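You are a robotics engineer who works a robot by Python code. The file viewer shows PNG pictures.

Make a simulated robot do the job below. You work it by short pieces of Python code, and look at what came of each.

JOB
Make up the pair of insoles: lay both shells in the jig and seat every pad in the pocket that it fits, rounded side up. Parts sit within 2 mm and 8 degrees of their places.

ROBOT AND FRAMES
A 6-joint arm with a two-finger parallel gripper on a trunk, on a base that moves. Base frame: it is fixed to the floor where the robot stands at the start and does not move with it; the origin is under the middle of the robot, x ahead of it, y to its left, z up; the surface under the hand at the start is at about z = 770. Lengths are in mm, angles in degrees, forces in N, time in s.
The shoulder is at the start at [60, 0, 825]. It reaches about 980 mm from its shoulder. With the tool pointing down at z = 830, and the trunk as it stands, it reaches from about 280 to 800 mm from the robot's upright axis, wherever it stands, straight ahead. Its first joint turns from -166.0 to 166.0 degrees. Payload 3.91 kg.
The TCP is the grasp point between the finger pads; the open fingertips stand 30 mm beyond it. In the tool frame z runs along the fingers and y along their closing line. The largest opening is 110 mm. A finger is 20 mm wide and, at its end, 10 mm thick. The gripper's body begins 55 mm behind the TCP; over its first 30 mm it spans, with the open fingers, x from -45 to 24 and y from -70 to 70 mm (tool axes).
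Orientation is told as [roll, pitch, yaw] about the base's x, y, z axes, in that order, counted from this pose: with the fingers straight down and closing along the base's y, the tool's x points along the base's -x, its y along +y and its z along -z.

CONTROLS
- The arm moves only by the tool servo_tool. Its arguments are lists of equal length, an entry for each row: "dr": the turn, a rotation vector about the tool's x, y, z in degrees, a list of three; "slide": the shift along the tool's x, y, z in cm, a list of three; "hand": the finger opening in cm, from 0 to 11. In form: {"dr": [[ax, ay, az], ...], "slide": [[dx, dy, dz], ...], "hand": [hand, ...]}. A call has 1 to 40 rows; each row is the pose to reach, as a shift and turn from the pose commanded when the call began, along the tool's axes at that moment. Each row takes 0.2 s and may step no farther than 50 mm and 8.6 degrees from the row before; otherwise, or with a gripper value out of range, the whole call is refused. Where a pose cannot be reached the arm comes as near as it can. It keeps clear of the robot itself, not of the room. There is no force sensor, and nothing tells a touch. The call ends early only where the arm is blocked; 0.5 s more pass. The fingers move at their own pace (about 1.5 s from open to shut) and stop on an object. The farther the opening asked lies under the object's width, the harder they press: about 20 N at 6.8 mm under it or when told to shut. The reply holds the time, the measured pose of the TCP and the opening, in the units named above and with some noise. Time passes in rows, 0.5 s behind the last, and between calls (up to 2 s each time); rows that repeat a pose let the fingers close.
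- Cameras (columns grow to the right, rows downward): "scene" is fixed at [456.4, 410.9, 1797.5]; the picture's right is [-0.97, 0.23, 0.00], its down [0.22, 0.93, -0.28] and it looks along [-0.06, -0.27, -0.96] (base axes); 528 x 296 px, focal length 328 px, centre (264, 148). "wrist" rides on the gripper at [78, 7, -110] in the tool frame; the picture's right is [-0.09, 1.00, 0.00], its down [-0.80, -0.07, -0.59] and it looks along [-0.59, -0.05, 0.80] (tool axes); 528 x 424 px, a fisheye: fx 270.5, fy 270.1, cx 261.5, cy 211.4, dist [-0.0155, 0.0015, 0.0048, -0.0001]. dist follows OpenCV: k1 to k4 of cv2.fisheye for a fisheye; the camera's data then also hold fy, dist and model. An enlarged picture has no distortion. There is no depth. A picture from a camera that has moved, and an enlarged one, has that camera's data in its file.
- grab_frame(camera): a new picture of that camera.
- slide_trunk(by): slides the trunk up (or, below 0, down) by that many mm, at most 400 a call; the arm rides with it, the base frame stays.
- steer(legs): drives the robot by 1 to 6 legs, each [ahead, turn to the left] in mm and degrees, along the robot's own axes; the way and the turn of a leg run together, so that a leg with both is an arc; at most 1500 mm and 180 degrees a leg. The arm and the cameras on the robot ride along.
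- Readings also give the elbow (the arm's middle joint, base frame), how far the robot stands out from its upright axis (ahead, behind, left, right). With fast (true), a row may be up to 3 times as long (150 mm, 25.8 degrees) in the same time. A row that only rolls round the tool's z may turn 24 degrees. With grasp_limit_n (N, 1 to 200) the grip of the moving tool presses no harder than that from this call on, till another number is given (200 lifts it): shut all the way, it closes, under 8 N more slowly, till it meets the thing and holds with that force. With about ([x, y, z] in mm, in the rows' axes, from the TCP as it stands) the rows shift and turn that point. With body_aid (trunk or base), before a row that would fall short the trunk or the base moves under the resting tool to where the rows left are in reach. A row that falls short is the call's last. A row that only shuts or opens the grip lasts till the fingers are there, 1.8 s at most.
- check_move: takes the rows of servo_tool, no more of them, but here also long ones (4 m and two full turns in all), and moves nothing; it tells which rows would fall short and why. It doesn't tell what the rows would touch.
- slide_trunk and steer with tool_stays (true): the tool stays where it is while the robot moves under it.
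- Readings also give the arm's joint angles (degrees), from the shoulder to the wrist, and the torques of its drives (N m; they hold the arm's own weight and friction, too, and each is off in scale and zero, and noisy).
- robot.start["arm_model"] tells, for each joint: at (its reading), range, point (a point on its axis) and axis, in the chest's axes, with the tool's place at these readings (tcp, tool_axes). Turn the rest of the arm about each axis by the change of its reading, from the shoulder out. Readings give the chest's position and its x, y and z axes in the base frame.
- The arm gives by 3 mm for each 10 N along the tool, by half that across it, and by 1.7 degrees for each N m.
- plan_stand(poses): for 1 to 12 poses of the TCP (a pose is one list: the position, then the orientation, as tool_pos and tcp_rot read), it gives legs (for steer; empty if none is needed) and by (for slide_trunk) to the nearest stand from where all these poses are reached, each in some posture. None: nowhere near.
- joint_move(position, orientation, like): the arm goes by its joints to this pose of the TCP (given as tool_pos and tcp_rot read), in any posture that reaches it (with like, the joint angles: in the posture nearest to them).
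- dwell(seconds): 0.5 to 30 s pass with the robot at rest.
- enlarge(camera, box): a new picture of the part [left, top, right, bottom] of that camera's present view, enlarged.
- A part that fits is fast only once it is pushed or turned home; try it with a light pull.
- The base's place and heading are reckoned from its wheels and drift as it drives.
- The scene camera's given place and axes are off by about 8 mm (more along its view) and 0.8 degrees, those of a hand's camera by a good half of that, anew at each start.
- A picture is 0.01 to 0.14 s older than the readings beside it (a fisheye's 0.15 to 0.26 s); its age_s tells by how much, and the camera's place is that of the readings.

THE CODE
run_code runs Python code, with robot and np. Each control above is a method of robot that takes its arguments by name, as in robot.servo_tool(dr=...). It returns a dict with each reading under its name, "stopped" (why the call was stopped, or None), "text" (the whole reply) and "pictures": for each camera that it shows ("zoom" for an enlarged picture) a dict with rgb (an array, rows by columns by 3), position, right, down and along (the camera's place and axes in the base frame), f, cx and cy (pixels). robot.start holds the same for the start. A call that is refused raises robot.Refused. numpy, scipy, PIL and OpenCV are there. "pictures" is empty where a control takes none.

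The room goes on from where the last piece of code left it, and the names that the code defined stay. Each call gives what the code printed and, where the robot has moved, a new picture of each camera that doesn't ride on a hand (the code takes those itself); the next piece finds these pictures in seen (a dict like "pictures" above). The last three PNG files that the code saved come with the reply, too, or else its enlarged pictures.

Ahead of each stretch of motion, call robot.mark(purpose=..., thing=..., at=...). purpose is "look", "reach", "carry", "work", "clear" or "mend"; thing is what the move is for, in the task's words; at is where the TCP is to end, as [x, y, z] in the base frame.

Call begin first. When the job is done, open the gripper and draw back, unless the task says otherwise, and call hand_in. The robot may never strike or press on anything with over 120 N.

Request:
begin()

```text
The code runs in /workdir/runs/start0.
time: 0.0
tool_pos: [426.1, -54.9, 1086.8]
tcp_rot: [0.0, 0.1, 0.0]
grip_width: 110.0
joint angles: [8.5, -4.9, 0.0, 90.6, 0.0, 94.3, -8.5]
joint torques: [-0.83, -7.78, 0.0, -8.11, -0.01, 0.12, 0.1]
elbow: [66.7, -0.6, 1222.7]
trunk travel left (down, up): [-250.0, 360.0]
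robot x, y, heading: [0.8, -0.6, 0.0]
stands out: [471.0, 260.0, 263.0, 263.0]
chest position: [0.4, -0.6, 824.2]
chest axes: [[1.0, 0.0, 0.0], [0.0, 1.0, 0.0], [0.0, 0.0, 1.0]]
at 0 s; pictures: scene
```

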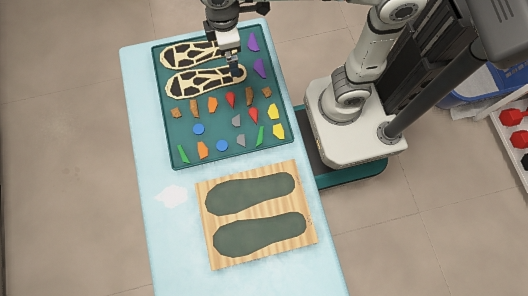

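```python
import json
from PIL import Image
print({k:v for k,v in robot.start.items() if k not in('pictures',)})
p=robot.start['pictures']['scene']
print({k:v for k,v in p.items() if k!='rgb'})
r=robot.enlarge(camera='scene',box=[140,10,310,180])
z=r['pictures']['zoom']; print({k:v for k,v in z.items() if k!='rgb'}, z['rgb'].shape)
Image.fromarray(z['rgb']).save('a.png')
r=robot.enlarge(camera='scene',box=[180,150,330,280])
z2=r['pictures']['zoom']
Image.fromarray(z2['rgb']).save('b.png')
r=robot.grab_frame(camera='wrist')
print(r['pictures'].keys())
w=r['pictures']['wrist']; print({k:v for k,v in w.items() if k!='rgb'})
Image.fromarray(w['rgb']).save('c.png')
```

```text
{'stopped': None, 'text': 'time: 0.0\ntool_pos: [426.1, -54.9, 1086.8]\ntcp_rot: [0.0, 0.1, 0.0]\ngrip_width: 110.0\njoint angles: [8.5, -4.9, 0.0, 90.6, 0.0, 94.3, -8.5]\njoint torques: [-0.83, -7.78, 0.0, -8.11, -0.01, 0.12, 0.1]\nelbow: [66.7, -0.6, 1222.7]\ntrunk travel left (down, up): [-250.0, 360.0]\nrobot x, y, heading: [0.8, -0.6, 0.0]\nstands out: [471.0, 260.0, 263.0, 263.0]\nchest position: [0.4, -0.6, 824.2]\nchest axes: [[1.0, 0.0, 0.0], [0.0, 1.0, 0.0], [0.0, 0.0, 1.0]]', 'time': 0.0, 'tool_pos': [426.1, -54.9, 1086.8], 'tcp_rot': [0.0, 0.1, 0.0], 'grip_width': 110.0, 'joint angles': [8.5, -4.9, 0.0, 90.6, 0.0, 94.3, -8.5], 'joint torques': [-0.83, -7.78, 0.0, -8.11, -0.01, 0.12, 0.1], 'elbow': [66.7, -0.6, 1222.7], 'trunk travel left (down, up)': [-250.0, 360.0], 'robot x, y, heading': [0.8, -0.6, 0.0], 'stands out': [471.0, 260.0, 263.0, 263.0], 'chest position': [0.4, -0.6, 824.2], 'chest axes': [[1.0, 0.0, 0.0], [0.0, 1.0, 0.0], [0.0, 0.0, 1.0]], 'arm_model': {'at': [8.52, -4.86, 0.0, 90.58, -0.01, 94.28, -8.52], 'range': [[-164.0, 164.0], [-84.0, 118.0], [0.0, 0.0], [2.0, 147.0], [-164.0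, 164.0], [-115.0, 115.0], [-172.0, 172.0]], 'point': [[60.0, 0.0, -159.8], [60.0, 0.0, 0.2], [49.9, 1.5, 119.7], [63.7, -0.6, 401.9], [177.7, -17.7, 448.4], [425.8, -54.8, 467.2], [425.8, -54.9, 397.2]], 'axis': [[0.0, 0.0, -1.0], [0.1482, 0.989, 0.0], [0.0, 0.0, 0.0], [0.1482, 0.989, 0.0], [0.9862, -0.1478, 0.0746], [0.1482, 0.989, -0.0001], [0.0, -0.0001, -1.0]], 'slides': [False, False, False, False, False, False, False], 'tcp': [425.8, -54.9, 262.2], 'tool_axes': [[-1.0, 0.0, 0.0], [0.0, 1.0, -0.0001], [0.0, -0.0001, -1.0]]}}
{'position': array([ 456.4,  410.9, 1797.5]), 'right': array([-0.9724,  0.2334,  0.    ]), 'down': array([ 0.2244,  0.9348, -0.2755]), 'along': array([-0.0643, -0.2678, -0.9613]), 'f': 327.5, 'cx': 264.0, 'cy': 148.0, 'age_s': 0.044}
{'position': array([ 456.4,  410.9, 1797.5]), 'right': array([-0.9724,  0.2334,  0.    ]), 'down': array([ 0.2244,  0.9348, -0.2755]), 'along': array([-0.0643, -0.2678, -0.9613]), 'f': 570.2, 'cx': 331.9, 'cy': 240.3, 'age_s': 0.044} (296, 528, 3)
dict_keys(['wrist'])
{'position': array([ 348.9,  -47.1, 1197.1]), 'right': array([ 0.0885,  0.9961, -0.001 ]), 'down': array([ 0.8009, -0.0705,  0.5946]), 'along': array([ 0.5922, -0.0534, -0.804 ]), 'f': 270.5, 'cx': 261.5, 'cy': 211.4, 'fy': 270.1, 'dist': array([-0.0155,  0.0015,  0.0048, -0.0001]), 'model': 'fisheye', 'age_s': 0.178}
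at 0 s; pictures: a.png, b.png, c.png
```

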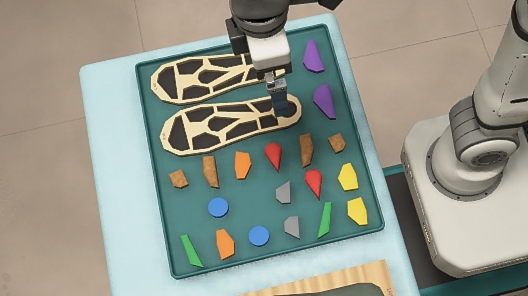

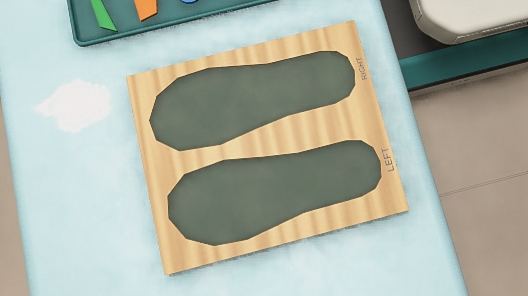

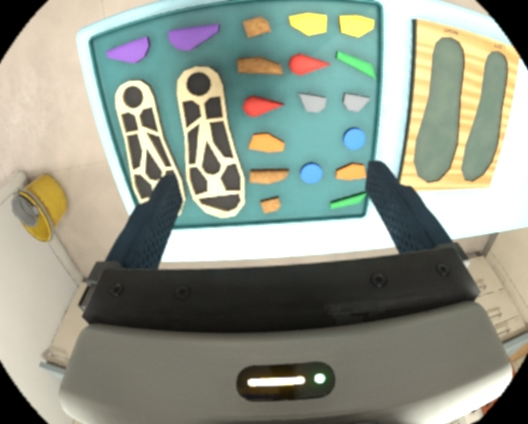

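```python
def zoom(cam,box,name=None):
    r=robot.enlarge(camera=cam,box=box)
    z=r['pictures']['zoom']
    if name: Image.fromarray(z['rgb']).save(name)
    return z
za=zoom('wrist',[100,50,260,230],'a.png')
zb=zoom('wrist',[230,0,390,130],'b.png')
zc=zoom('wrist',[230,100,390,230],'c.png')
for z in (za,zb,zc): print({k:v for k,v in z.items() if k!='rgb'}, z['rgb'].shape)
```

```text
{'position': array([ 348.9,  -47.1, 1197.1]), 'right': array([ 0.0885,  0.9961, -0.001 ]), 'down': array([ 0.8009, -0.0705,  0.5946]), 'along': array([ 0.5922, -0.0534, -0.804 ]), 'f': 594.8, 'cx': 505.6, 'cy': 480.7, 'age_s': 0.178} (528, 528, 3)
{'position': array([ 348.9,  -47.1, 1197.1]), 'right': array([ 0.0885,  0.9961, -0.001 ]), 'down': array([ 0.8009, -0.0705,  0.5946]), 'along': array([ 0.5922, -0.0534, -0.804 ]), 'f': 630.4, 'cx': 94.8, 'cy': 719.3, 'age_s': 0.178} (528, 528, 3)
{'position': array([ 348.9,  -47.1, 1197.1]), 'right': array([ 0.0885,  0.9961, -0.001 ]), 'down': array([ 0.8009, -0.0705,  0.5946]), 'along': array([ 0.5922, -0.0534, -0.804 ]), 'f': 778.6, 'cx': 96.8, 'cy': 421.7, 'age_s': 0.178} (528, 528, 3)
at 0 s; pictures: a.png, b.png, c.png
```

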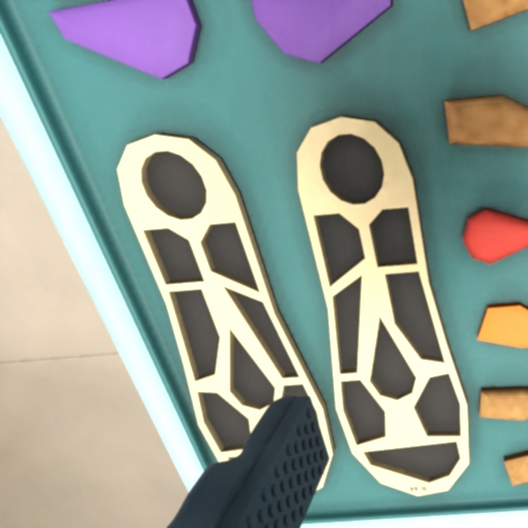

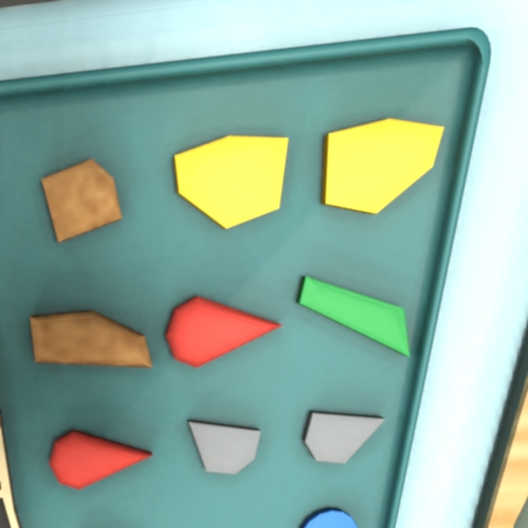

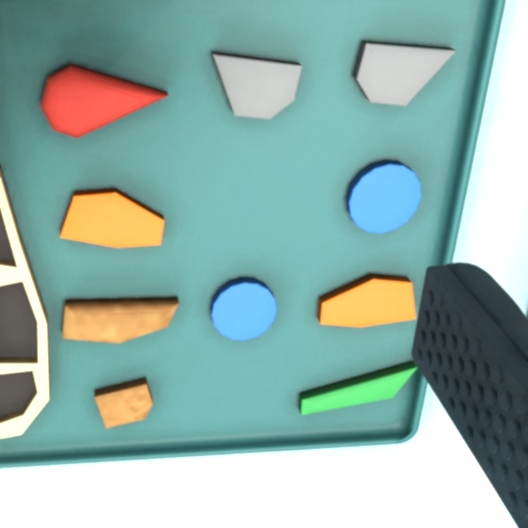

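```python
import cv2, pickle
from scipy.spatial.transform import Rotation as Rot
np.set_printoptions(precision=2,suppress=True,linewidth=160)
R0=np.diag([-1.,1,-1])
def toolR(rpy): return Rot.from_euler('xyz',rpy,degrees=True).as_matrix()@R0
def camR(p): return np.array([p['right'],p['down'],p['along']]).T
def proj(p,X):
    X=np.asarray(X,float); c=(X-p['position'])@camR(p)
    if p.get('model')=='fisheye':
        r=np.hypot(c[...,0],c[...,1]); th=np.arctan2(r,c[...,2]); k=p['dist']
        td=th*(1+k[0]*th**2+k[1]*th**4+k[2]*th**6+k[3]*th**8); s=td/np.maximum(r,1e-9)
        return np.stack([p['cx']+p['f']*s*c[...,0],p['cy']+p['fy']*s*c[...,1]],-1)
    zz=np.where(c[...,2]>1e-6,c[...,2],1e-6)
    return np.stack([p['cx']+p['f']*c[...,0]/zz,p['cy']+p['f']*c[...,1]/zz],-1)
def ray(p,uv):
    uv=np.asarray(uv,float)
    if p.get('model')=='fisheye':
        a=(uv[...,0]-p['cx'])/p['f']; b=(uv[...,1]-p['cy'])/p['fy']; td=np.hypot(a,b); th=td.copy(); k=p['dist']
        for i in range(20): th=td/(1+k[0]*th**2+k[1]*th**4+k[2]*th**6+k[3]*th**8)
        s=np.sin(th)/np.maximum(td,1e-9); d=np.stack([a*s,b*s,np.cos(th)],-1)
    else:
        d=np.stack([(uv[...,0]-p['cx'])/p['f'],(uv[...,1]-p['cy'])/p['f'],np.ones(uv.shape[:-1])],-1)
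    d=d@camR(p).T
    return d/np.linalg.norm(d,axis=-1,keepdims=True)
def onz(p,uv,z):
    d=ray(p,uv); t=(z-p['position'][2])/d[...,2]
    return p['position']+d*t[...,None]
ws=w; sc=robot.start['pictures']['scene']
print(onz(sc,[[152,42],[263,18],[293,140],[172,171],[195,182],[294,160],[318,243],[212,270]],775))
print(onz(ws,[[90,38],[380,2],[366,217],[415,20],[400,188]],775))
zs=[zoom('scene',[190+i*60,155+j*40,190+i*60+88,155+j*40+49]) for i in range(2) for j in range(3)]
print([ (z['f'],z['rgb'].shape) for z in zs])
z=zoom('wrist',[200,80,288,168],'a.png'); print(z['f'])
z=zoom('wrist',[400,10,528,200],'b.png'); print(z['f'])
z=zoom('scene',[255,155,325,250],'c.png'); print(z['f'])
```

```text
[[ 685.74 -351.38  775.  ]
 [ 275.88 -356.72  775.  ]
 [ 289.42  121.72  775.  ]
 [ 690.61  131.76  775.  ]
 [ 625.66  183.73  775.  ]
 [ 303.61  187.57  775.  ]
 [ 299.73  452.    775.  ]
 [ 623.33  452.58  775.  ]]
[[ 279.44 -325.88  775.  ]
 [ 282.39  138.41  775.  ]
 [ 693.36  140.28  775.  ]
 [ 303.88  201.33  775.  ]
 [ 625.99  206.44  775.  ]]
[(1964.7, (296, 528, 3)), (1964.7, (296, 528, 3)), (1964.7, (296, 528, 3)), (1964.7, (296, 528, 3)), (1964.7, (296, 528, 3)), (1964.7, (296, 528, 3))]
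1390.8
251.6
1020.3
at 0 s; pictures: a.png, b.png, c.png
```

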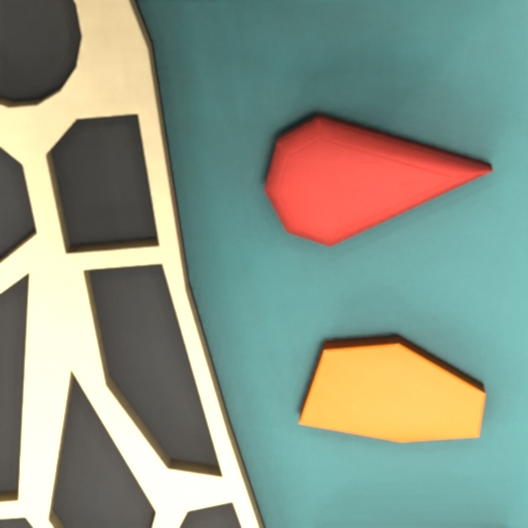

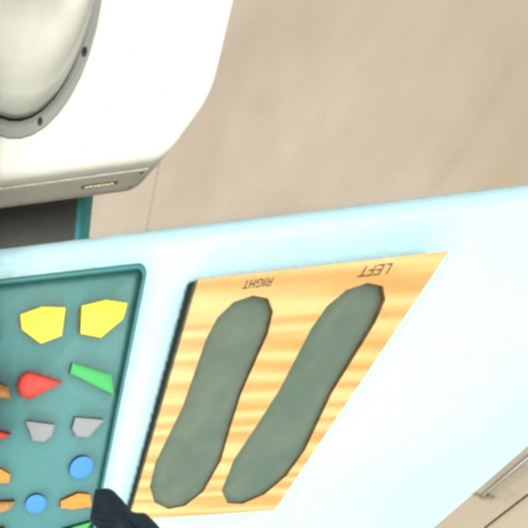

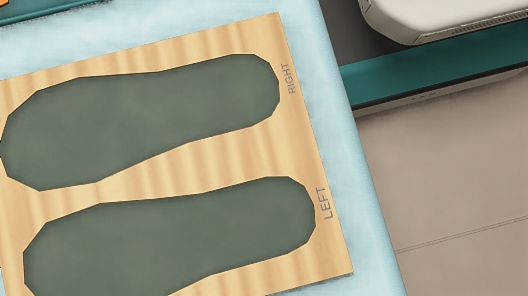

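```python
def capture(cam,xr,yr,z,px=None):
    """zoom tiles covering world rectangle"""
    r=robot.grab_frame(camera=cam); p=r['pictures'][cam]
    H,W=p['rgb'].shape[:2]
    gx,gy=np.meshgrid(np.linspace(*xr,60),np.linspace(*yr,60))
    uv=proj(p,np.stack([gx,gy,np.full_like(gx,z)],-1)).reshape(-1,2)
    uv=uv[(uv[:,0]>=0)&(uv[:,0]<W)&(uv[:,1]>=0)&(uv[:,1]<H)]
    bw,bh=((88,49) if cam=='scene' else (px or 76,px or 76))
    sw,sh=bw*0.85,bh*0.85
    u0,v0=uv.min(0); tiles=[]
    cells=sorted(set(map(tuple,np.floor((uv-[u0,v0])/[sw,sh]).astype(int))))
    for i,j in cells:
        cu=u0+(i+.5)*sw; cv_=v0+(j+.5)*sh
        l=int(np.clip(cu-bw/2,0,W-bw)); t=int(np.clip(cv_-bh/2,0,H-bh))
        try: tiles.append(zoom(cam,[l,t,l+bw,t+bh]))
        except robot.Refused as e: print('ref',e)
    return dict(cam=cam,base=p,tiles=tiles,pos=np.array(r.get('tool_pos',[0,0,0])),rot=np.array(r.get('tcp_rot',[0,0,0])),r=r)
def sample(view,X,corr=None):
    out=np.zeros(X.shape[:-1]+(3,),np.float32); wt=np.zeros(X.shape[:-1],np.float32)
    for t in view['tiles']:
        q=corr(t) if corr else t
        uv=proj(q,X).astype(np.float32); H,W=t['rgb'].shape[:2]
        m=np.minimum(np.minimum(uv[...,0],W-1-uv[...,0]),np.minimum(uv[...,1],H-1-uv[...,1]))
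        m=np.clip(m-2,0,40).astype(np.float32)**2
        if not m.any(): continue
        im=cv2.remap(t['rgb'],uv[...,0]+OFF,uv[...,1]+OFF,cv2.INTER_LINEAR).astype(np.float32)
        out+=im*m[...,None]; wt+=m
    return (out/np.maximum(wt,1e-6)[...,None]).astype(np.uint8)
OFF=np.float32(-0.5)
def grid(xr,yr,z,res):
    # picture: up=+x, left=+y (true top view)
    xs=np.arange(xr[1],xr[0],-res); ys=np.arange(yr[1],yr[0],-res)
    Y,X=np.meshgrid(ys,xs); return np.stack([X,Y,np.full_like(X,z)],-1)
def ortho(view,xr,yr,z,res,corr=None,ticks=None):
    im=sample(view,grid(xr,yr,float(z),float(res)),corr)
    if ticks: im=addticks(im,xr,yr,res,ticks)
    return im
def addticks(im,xr,yr,res,ticks):
    im=im.copy()
    for x in np.arange(np.ceil(xr[0]/ticks)*ticks,xr[1],ticks):
        v=int(round((xr[1]-x)/res)); cv2.line(im,(0,v),(8,v),(255,0,0),1); cv2.putText(im,str(int(x)),(10,v+4),0,0.4,(255,0,0),1)
    for y in np.arange(np.ceil(yr[0]/ticks)*ticks,yr[1],ticks):
        u=int(round((yr[1]-y)/res)); cv2.line(im,(u,0),(u,8),(255,0,0),1); cv2.putText(im,str(int(y)),(u-12,20),0,0.4,(255,0,0),1)
    return im
def save(im,n): Image.fromarray(im).save(n)
import time
t0=time.time()
S0=capture('scene',(260,720),(-380,480),775); print(len(S0['tiles']),time.time()-t0)
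W0=capture('wrist',(260,720),(-350,500),775); print(len(W0['tiles']),time.time()-t0)
print(W0['r'].keys())
save(ortho(S0,(260,720),(-380,160),778,0.5,ticks=50),'a.png')
save(ortho(W0,(260,720),(-380,160),778,0.5,ticks=50),'b.png')
save(np.hstack([ortho(S0,(280,660),(160,500),785,0.5,ticks=50),ortho(W0,(280,660),(160,500),785,0.5,ticks=50)]),'c.png')
```

```text
18 5.41753363609314
28 20.327054977416992
dict_keys(['stopped', 'text', 'taken', 'pictures'])
at 0 s; pictures: a.png, b.png, c.png
```

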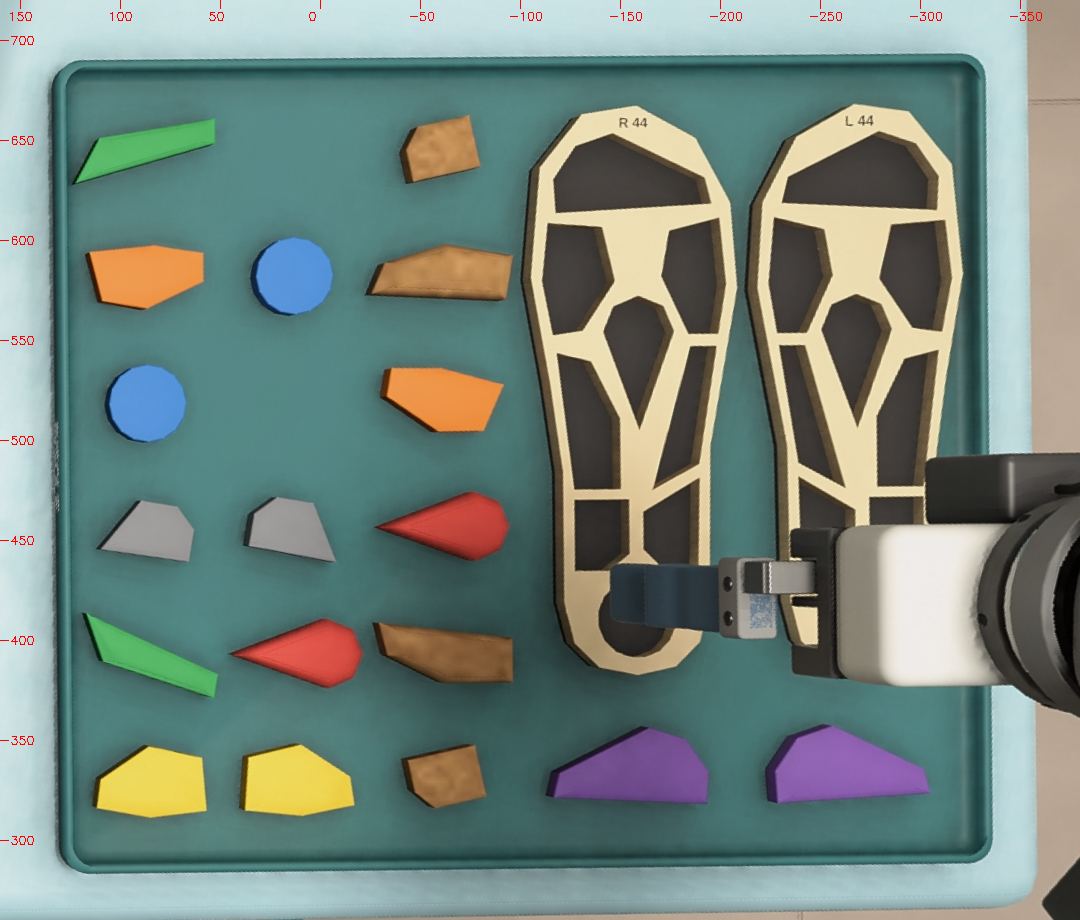

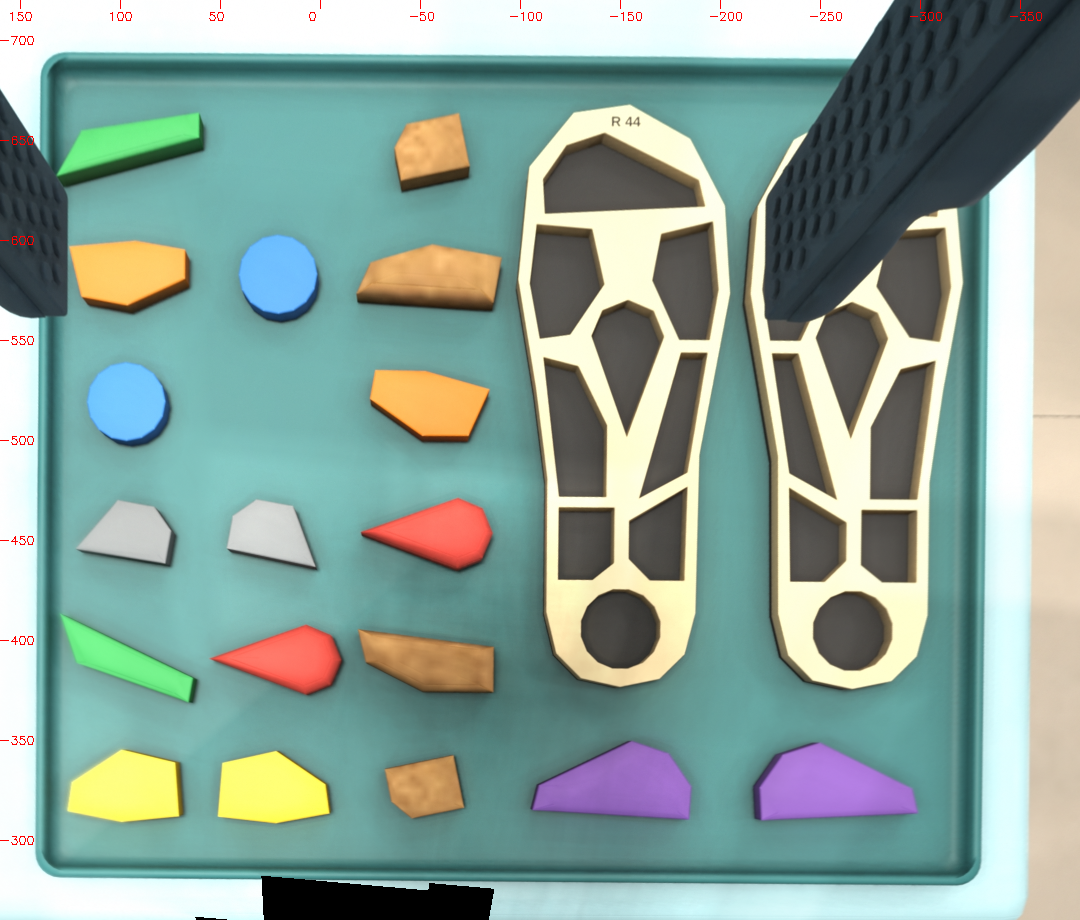

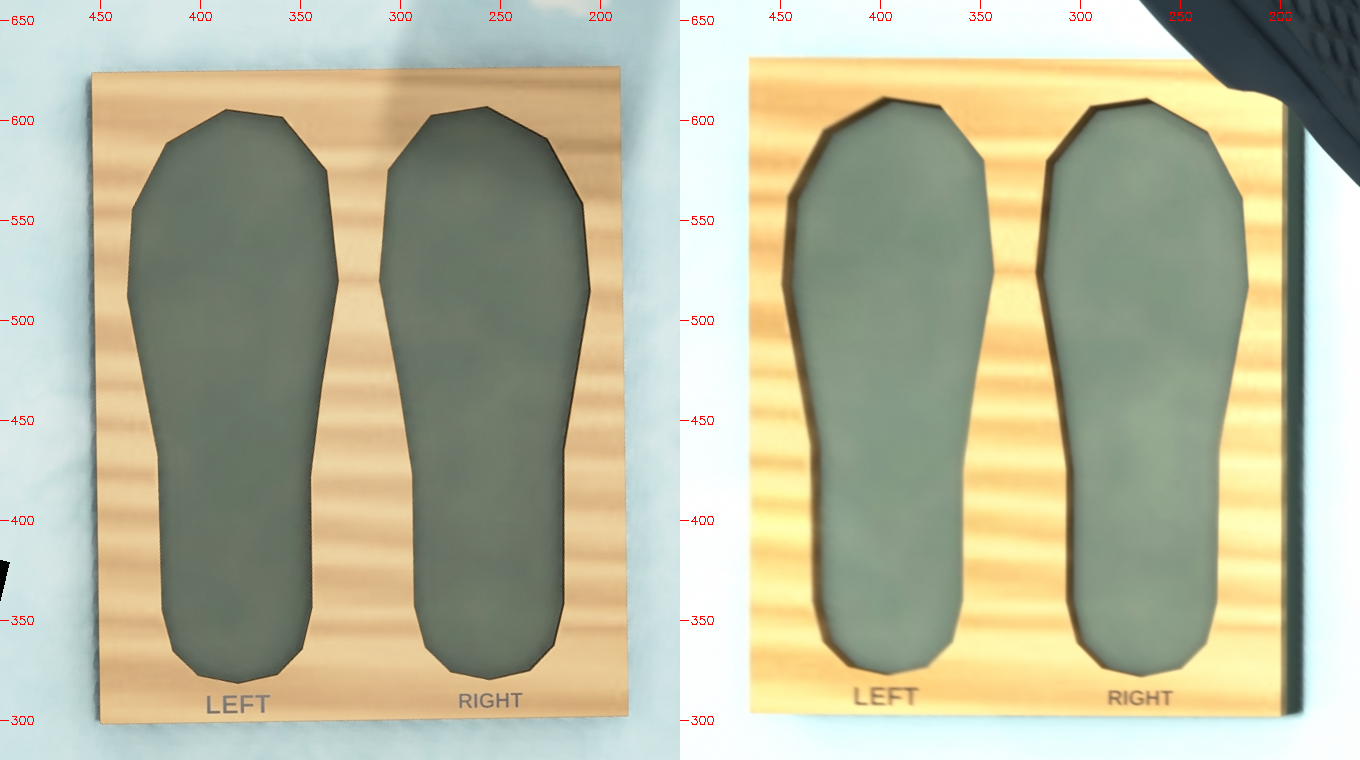

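```python
save(ortho(S0,(490,680),(-330,-90),778,0.2,ticks=10),'a.png')
save(ortho(W0,(500,680),(-110,140),778,0.2,ticks=10),'b.png')
save(ortho(S0,(300,480),(-110,140),778,0.2,ticks=10),'c.png')
```

```text
at 0 s; pictures: a.png, b.png, c.png
```

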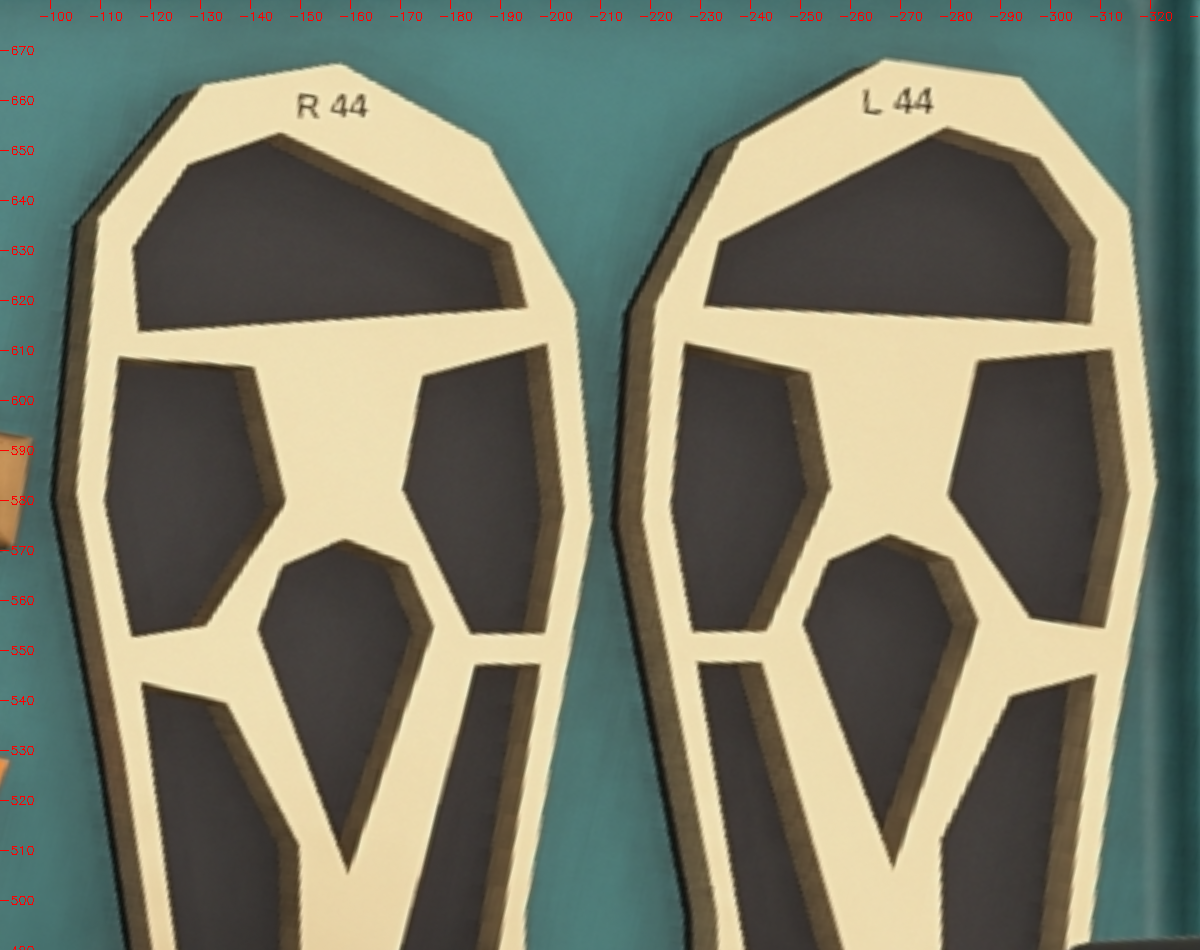

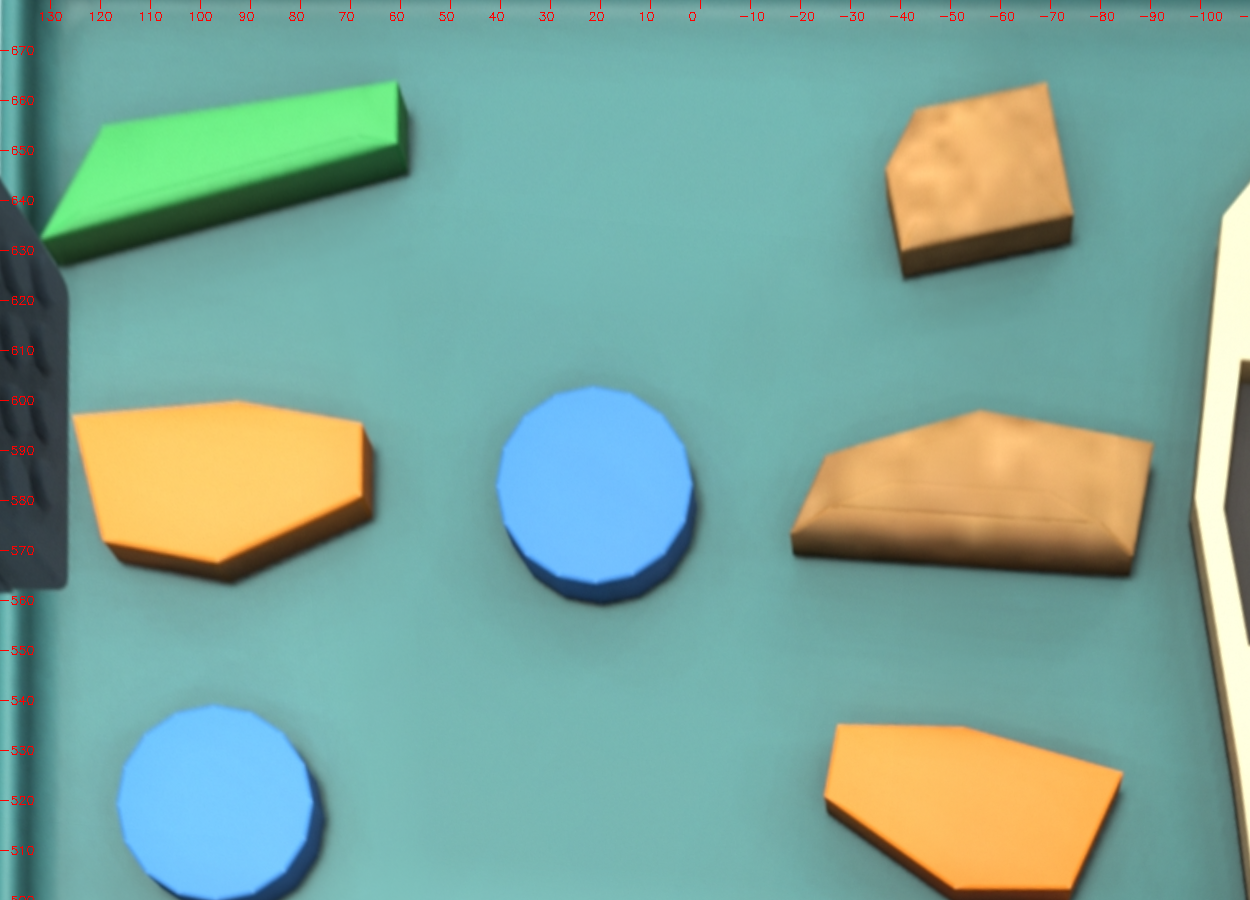

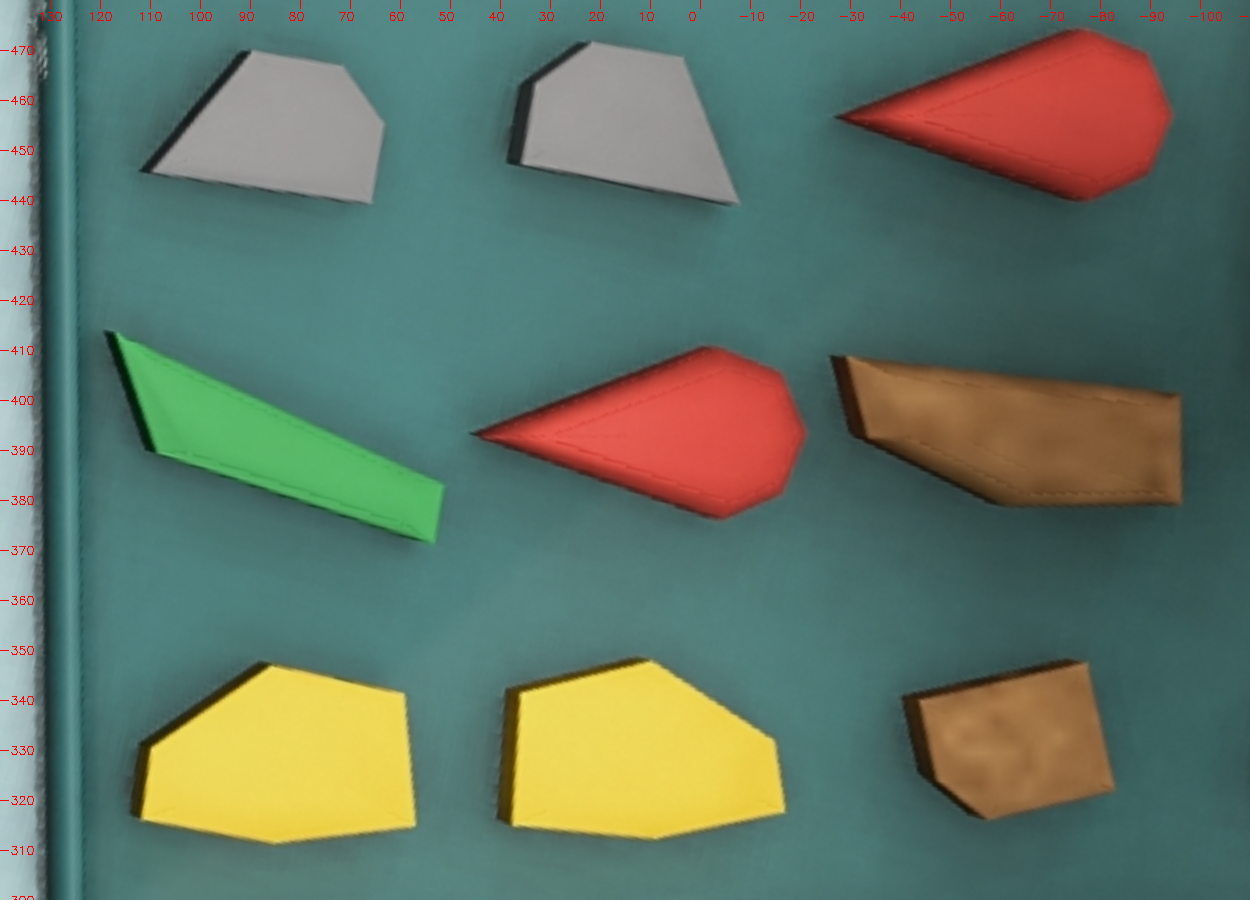

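```python
fa=zoom('wrist',[125,155,205,235]); fb=zoom('wrist',[345,145,425,225])
T0p=np.array(robot.start['tool_pos']); T0R=toolR([0,0,0])
def drawp(z,pts,col=(255,0,0)):
    im=z['rgb'].copy()
    for u,v in proj(z,pts): cv2.circle(im,(int(round(u-.5)),int(round(v-.5))),3,col,1)
    return im
pts=np.array([[x,y,zz] for x in(-10,10) for y in(-65,-55,55,65) for zz in (30,)])
P=T0p+pts@T0R.T
save(np.hstack([drawp(fa,P),drawp(fb,P)]),'a.png')
fc=zoom('wrist',[80,140,220,280]); fd=zoom('wrist',[340,130,480,270])
save(np.hstack([drawp(fc,P),drawp(fd,P)]),'b.png')
z=zoom('scene',[205,30,260,85]); save(cv2.resize(z['rgb'],None,fx=2,fy=2,interpolation=cv2.INTER_CUBIC),'c.png')
r=robot.grab_frame(camera='wrist'); print(r['text'], r['taken'], r['pictures']['wrist']['position'])
```

```text
taken  [ 348.9  -47.1 1197.1]
at 0 s; pictures: a.png, b.png, c.png
```

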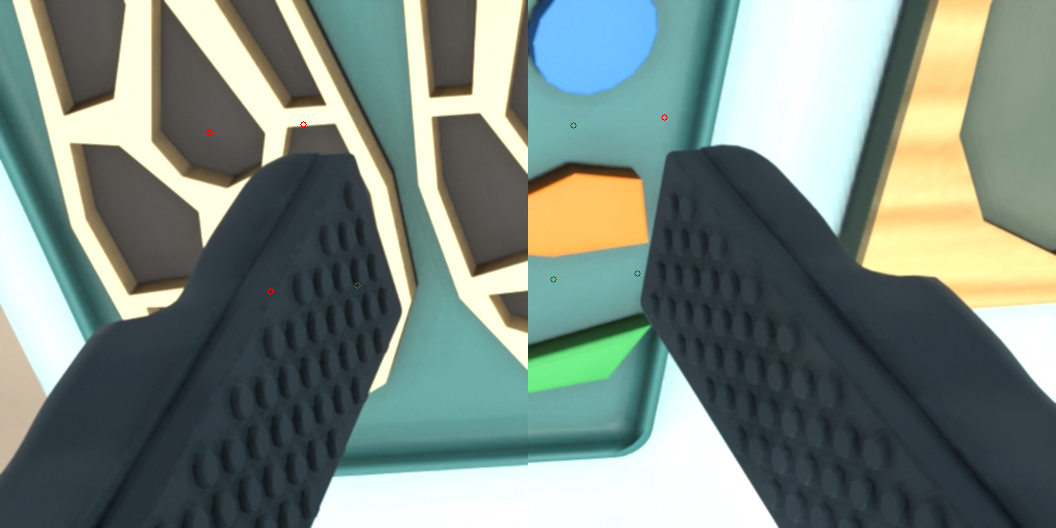

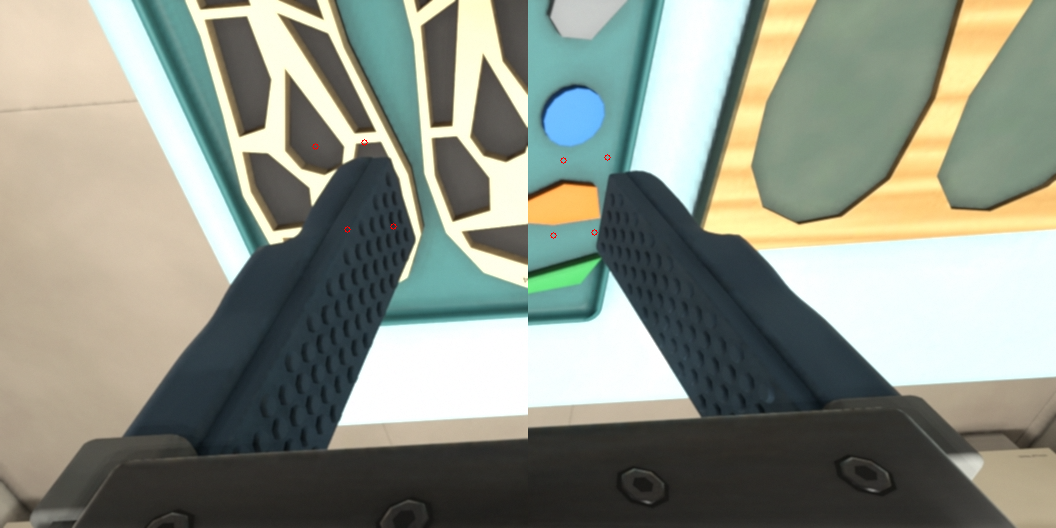

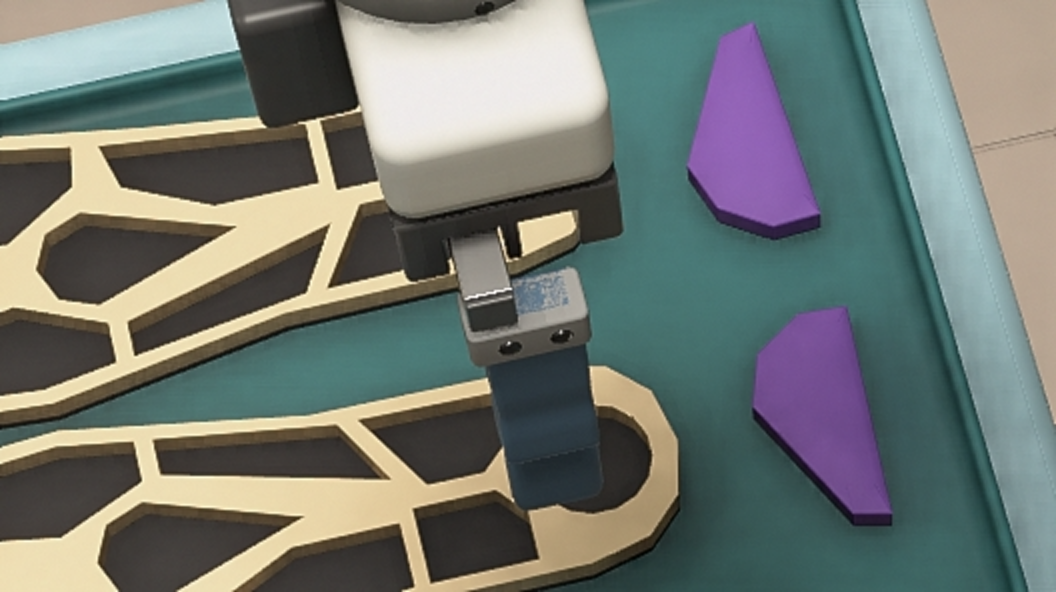

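```python
W0['pos']=T0p; W0['rot']=np.array([0,0.1,0])
xr,yr,res=(360,680),(-225,-85),0.2
im=ortho(W0,xr,yr,778,res)
m=((im[...,0]>200)&(im[...,1]>185)).astype(np.uint8)
cs,h=cv2.findContours(m,cv2.RETR_CCOMP,cv2.CHAIN_APPROX_NONE)
def px2w(q,xr,yr,res): q=np.asarray(q,float); return np.stack([xr[1]-q[...,1]*res,yr[1]-q[...,0]*res],-1)
def w2px(P,xr,yr,res): P=np.asarray(P,float); return np.stack([(yr[1]-P[...,1])/res,(xr[1]-P[...,0])/res],-1)
vis=im.copy(); polys=[]
for c in cs:
    if cv2.contourArea(c)*res*res<400: continue
    a=cv2.approxPolyDP(c,3.0,True)[:,0]
    Pw=px2w(a,xr,yr,res); polys.append(Pw); print(len(a),round(cv2.contourArea(c)*res*res),Pw.round(1).tolist())
    for i,q in enumerate(a): cv2.circle(vis,tuple(map(int,q)),4,(255,0,0),1)
save(vis,'a.png')
```

```text
13 467 [[628.2, -224.8], [616.4, -218.6], [576.2, -215.2], [570.8, -215.4], [515.2, -224.8], [550.0, -224.8], [559.8, -223.2], [562.0, -221.8], [574.2, -220.8], [587.2, -222.0], [618.0, -222.2], [621.8, -223.0], [624.8, -224.8]]
17 23493 [[667.6, -155.0], [663.8, -126.8], [637.4, -105.0], [581.2, -99.0], [527.2, -107.8], [480.8, -113.6], [414.6, -113.0], [393.6, -118.2], [381.4, -130.6], [377.2, -149.2], [381.2, -169.6], [393.0, -181.8], [415.0, -187.4], [492.8, -189.2], [572.8, -204.6], [616.8, -202.2], [651.0, -184.4]]
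16 1281 [[425.8, -146.0], [425.8, -154.2], [422.6, -161.8], [417.0, -167.2], [409.6, -170.2], [401.4, -170.0], [394.4, -167.0], [388.6, -161.2], [385.6, -153.8], [385.8, -145.6], [388.8, -138.6], [394.6, -132.8], [401.6, -130.0], [410.0, -130.0], [417.0, -133.0], [422.6, -138.6]]
6 987 [[466.8, -119.6], [466.2, -147.2], [439.2, -147.0], [430.0, -136.0], [430.6, -118.6], [462.2, -118.8]]
6 1054 [[476.8, -183.4], [430.6, -182.2], [429.6, -181.0], [429.8, -164.8], [441.2, -153.8], [459.8, -154.2]]
7 1657 [[541.8, -112.0], [537.6, -128.2], [536.6, -129.4], [507.8, -143.4], [471.6, -142.6], [472.4, -119.0], [537.6, -111.6]]
6 1171 [[544.0, -193.2], [542.6, -193.6], [484.6, -183.8], [471.2, -159.6], [543.2, -179.8], [544.2, -180.8]]
6 1407 [[570.4, -154.0], [564.6, -166.8], [551.4, -171.8], [502.0, -153.2], [552.8, -135.4], [565.4, -141.2]]
7 1646 [[608.2, -108.2], [606.2, -134.2], [605.2, -136.2], [578.0, -142.0], [552.6, -124.4], [551.2, -109.4], [578.2, -104.4]]
10 1522 [[609.6, -195.8], [607.8, -196.6], [575.2, -199.2], [550.8, -194.8], [550.0, -193.6], [550.0, -180.0], [552.2, -178.2], [579.6, -165.8], [602.6, -170.0], [603.8, -171.4]]
7 2278 [[630.8, -111.2], [647.8, -123.2], [653.8, -142.8], [630.6, -188.6], [617.2, -192.2], [613.2, -112.6], [615.0, -111.8]]
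at 0 s; pictures: a.png
```

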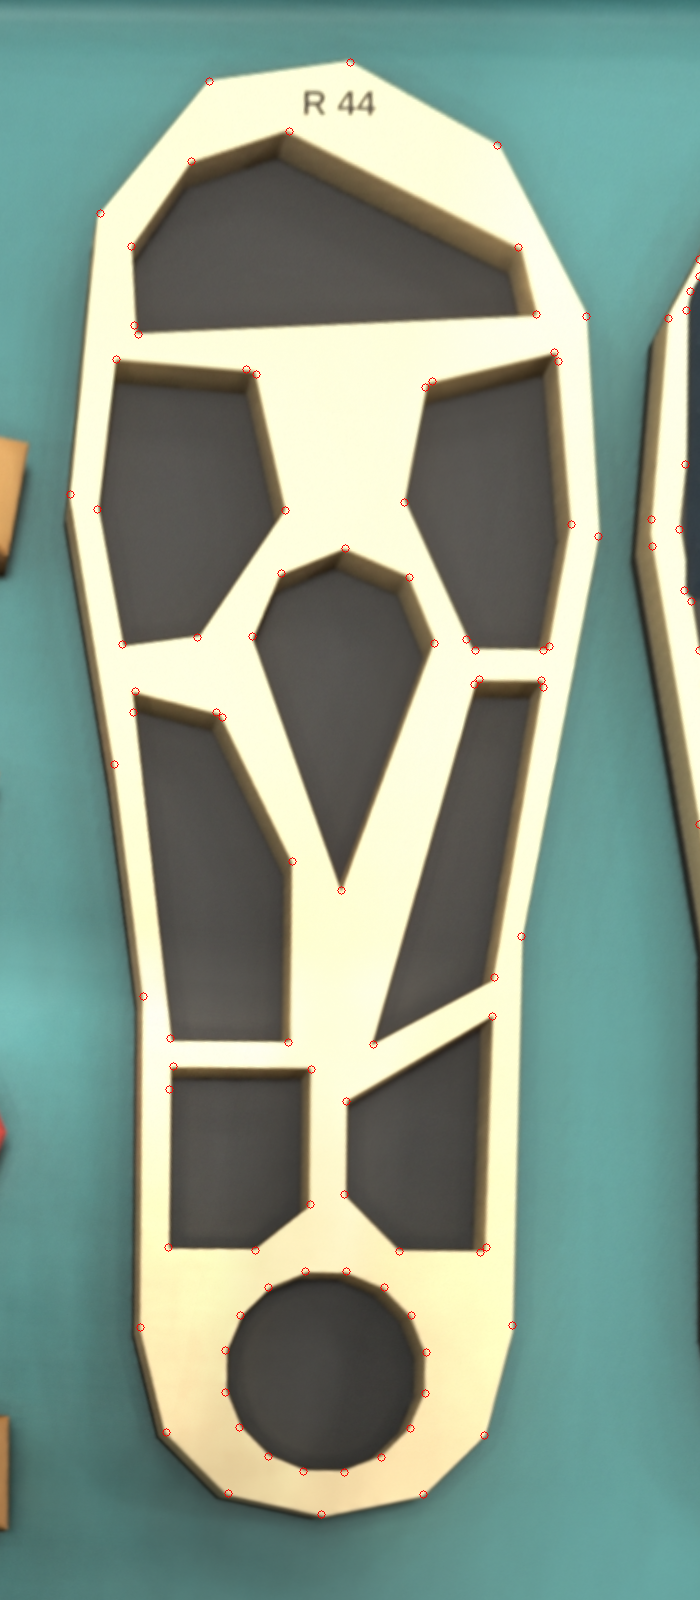

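```python
class St: pass
st=St(); st.p=np.array([426.0,-54.9,1087.0]); st.R=toolR([0,0,0]); st.hand=110.; st.last=robot.start; LOG=[]
def rows_from(poses):
    dr=[];sl=[];hd=[]
    for p,R,h in poses:
        dr.append(np.degrees(Rot.from_matrix(st.R.T@R).as_rotvec()).round(4).tolist())
        sl.append((st.R.T@(p-st.p)/10).round(4).tolist()); hd.append(round(float(h)/10,3))
    return dict(dr=dr,slide=sl,hand=hd)
def run(poses,**kw):
    r=robot.servo_tool(**rows_from(poses),**kw)
    st.p,st.R,st.hand=np.array(poses[-1][0],float),poses[-1][1],poses[-1][2]; st.last=r
    rpy=Rot.from_matrix(st.R@R0).as_euler('xyz',degrees=True)
    LOG.append((st.p.copy(),rpy,r['tool_pos'],r['tcp_rot'],r['grip_width'],r['joint torques'],r['joint angles']))
    print('t',r['time'],'n',len(poses),'cmd',st.p,rpy,'| got',r['tool_pos'],r['tcp_rot'],'w',r['grip_width'],'stop',r['stopped'])
    return r
def ease(n): 
    t=np.arange(1,n+1)/n; return t-np.sin(2*np.pi*t)/(2*np.pi)*0.75
def line(p1,R1=None,h1=None,vmax=45,wmax=8.2,nmin=2,frm=None):
    p0,Ra,h0=frm if frm else (st.p,st.R,st.hand)
    p1=np.array(p1,float); R1=Ra if R1 is None else R1; h1=h0 if h1 is None else h1
    rv=Rot.from_matrix(Ra.T@R1).as_rotvec()
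    n=max(nmin,int(np.ceil(1.75*max(np.linalg.norm(p1-p0)/vmax,np.degrees(np.linalg.norm(rv))/wmax))))
    return [(p0+(p1-p0)*s,Ra@Rot.from_rotvec(rv*s).as_matrix(),h1) for s in ease(n)]
def cap(xr,yr,z,px=None):
    v=capture('wrist',xr,yr,z,px); v['pos']=np.array(st.last['tool_pos']); v['rot']=np.array(st.last['tcp_rot']); v['w']=st.last['grip_width']; v['cmd']=(st.p.copy(),st.R.copy()); return v
robot.mark(purpose='reach',thing='right shell',at=[465,-150,900])
r=run(line([465,-150,900],h1=94))
print(r['text']); print(r['pictures'].keys())
W1=cap((300,680),(-330,0),778,px=88); print(len(W1['tiles']),W1['base']['position'])
save(W1['base']['rgb'],'a.png')
save(ortho(W1,(290,700),(-340,20),778,0.4,ticks=20),'b.png')
```

```text
t 2.2 n 9 cmd [ 465. -150.  900.] [0. 0. 0.] | got [465.0, -149.5, 900.4] [0.0, 0.1, 0.0] w 94.1 stop None
time: 2.2
tool_pos: [465.0, -149.5, 900.4]
tcp_rot: [0.0, 0.1, 0.0]
grip_width: 94.1
joint angles: [20.3, 5.8, 0.0, 107.9, 0.0, 66.3, -20.3]
joint torques: [-0.76, -12.06, 0.48, -7.73, -0.13, 0.03, 0.1]
elbow: [133.0, -24.6, 1219.6]
joints allow a turn about the tool's z of: [190.0, -150.0]
trunk travel left (down, up): [-250.0, 360.0]
robot x, y, heading: [0.8, -0.6, 0.0]
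stands out: [517.0, 260.0, 263.0, 263.0]
chest position: [0.5, -0.6, 824.3]
chest axes: [[1.0, 0.0, -0.0001], [0.0, 1.0, 0.0], [0.0001, 0.0, 1.0]]
dict_keys([])
20 [ 388.6 -142.5 1008.8]
at 2 s; pictures: scene, a.png, b.png
```

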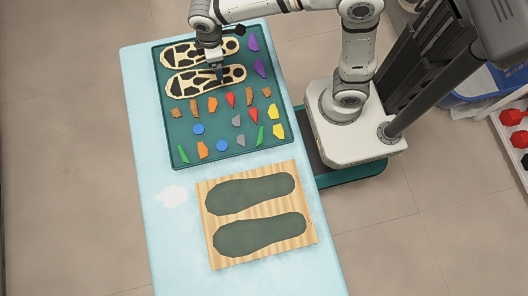

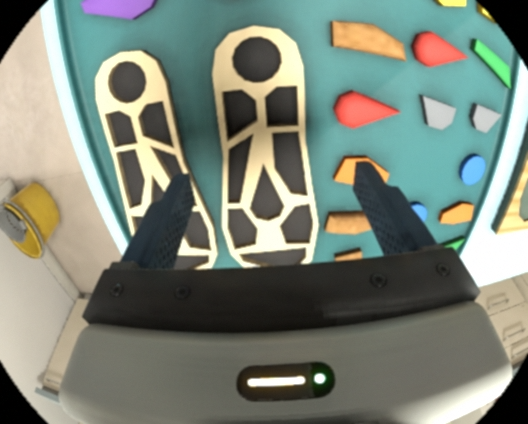

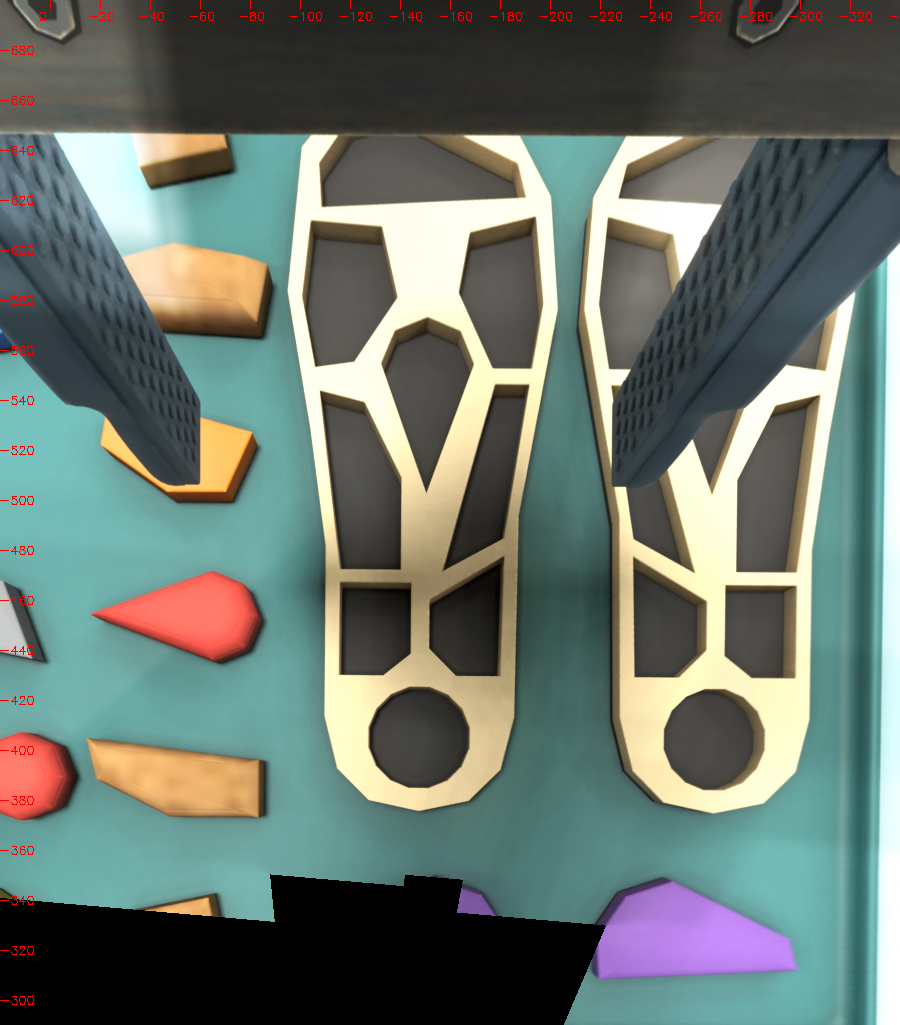

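```python
for v in (W0,W1):
    b=v['base']; Rt=toolR(v['rot']); print(b['position'],camR(b).T.ravel().round(4).tolist(),Rt.T@(b['position']-v['pos']))
    print(set(tuple(t['position']) for t in v['tiles']))
r=robot.grab_frame(camera='wrist'); print({k:v for k,v in r['pictures']['wrist'].items() if k!='rgb'})
print({k:v for k,v in seen['scene'].items() if k!='rgb'})
am=robot.start['arm_model']
def fk(q,chest=np.array([0,0,825.])):
    M=np.eye(4)
    for i in range(7):
        a=np.array(am['axis'][i]); 
        if not a.any(): continue
        a=a/np.linalg.norm(a); p=np.array(am['point'][i]); Rm=Rot.from_rotvec(a*np.radians(q[i]-am['at'][i])).as_matrix()
        T=np.eye(4); T[:3,:3]=Rm; T[:3,3]=p-Rm@p; M=M@T
    return M[:3,:3]@np.array(am['tcp'])+M[:3,3]+chest
print(fk(st.last['joint angles']))
fa=zoom('wrist',[140,155,220,235]); fb=zoom('wrist',[330,145,410,225])
F1=[fa,fb]
def boost(im): return (np.clip(im/255.*2.2,0,1)**0.9*255).astype(np.uint8)
save(np.hstack([boost(fa['rgb']),boost(fb['rgb'])]),'a.png')
```

```text
[ 348.9  -47.1 1197.1] [0.0885, 0.9961, -0.001, 0.8009, -0.0705, 0.5946, 0.5922, -0.0534, -0.804] [  77.39    7.8  -110.17]
{(np.float64(348.9), np.float64(-47.1), np.float64(1197.1))}
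[ 388.6 -142.5 1008.8] [0.0874, 0.9962, 0.001, 0.8003, -0.0707, 0.5954, 0.5933, -0.0513, -0.8034] [  76.59    7.   -108.27]
{(np.float64(388.6), np.float64(-142.5), np.float64(1008.8))}
{'position': array([ 388.6, -142.5, 1008.8]), 'right': array([0.09, 1.  , 0.  ]), 'down': array([ 0.8 , -0.07,  0.6 ]), 'along': array([ 0.59, -0.05, -0.8 ]), 'f': 270.5, 'cx': 261.5, 'cy': 211.4, 'fy': 270.1, 'dist': array([-0.02,  0.  ,  0.  , -0.  ]), 'model': 'fisheye', 'age_s': 0.176}
{'position': array([ 456.4,  410.9, 1797.5]), 'right': array([-0.97,  0.23,  0.  ]), 'down': array([ 0.22,  0.93, -0.28]), 'along': array([-0.06, -0.27, -0.96]), 'f': 327.5, 'cx': 264.0, 'cy': 148.0, 'age_s': 0.042}
[ 465.12 -149.93  900.16]
at 2 s; pictures: a.png
```

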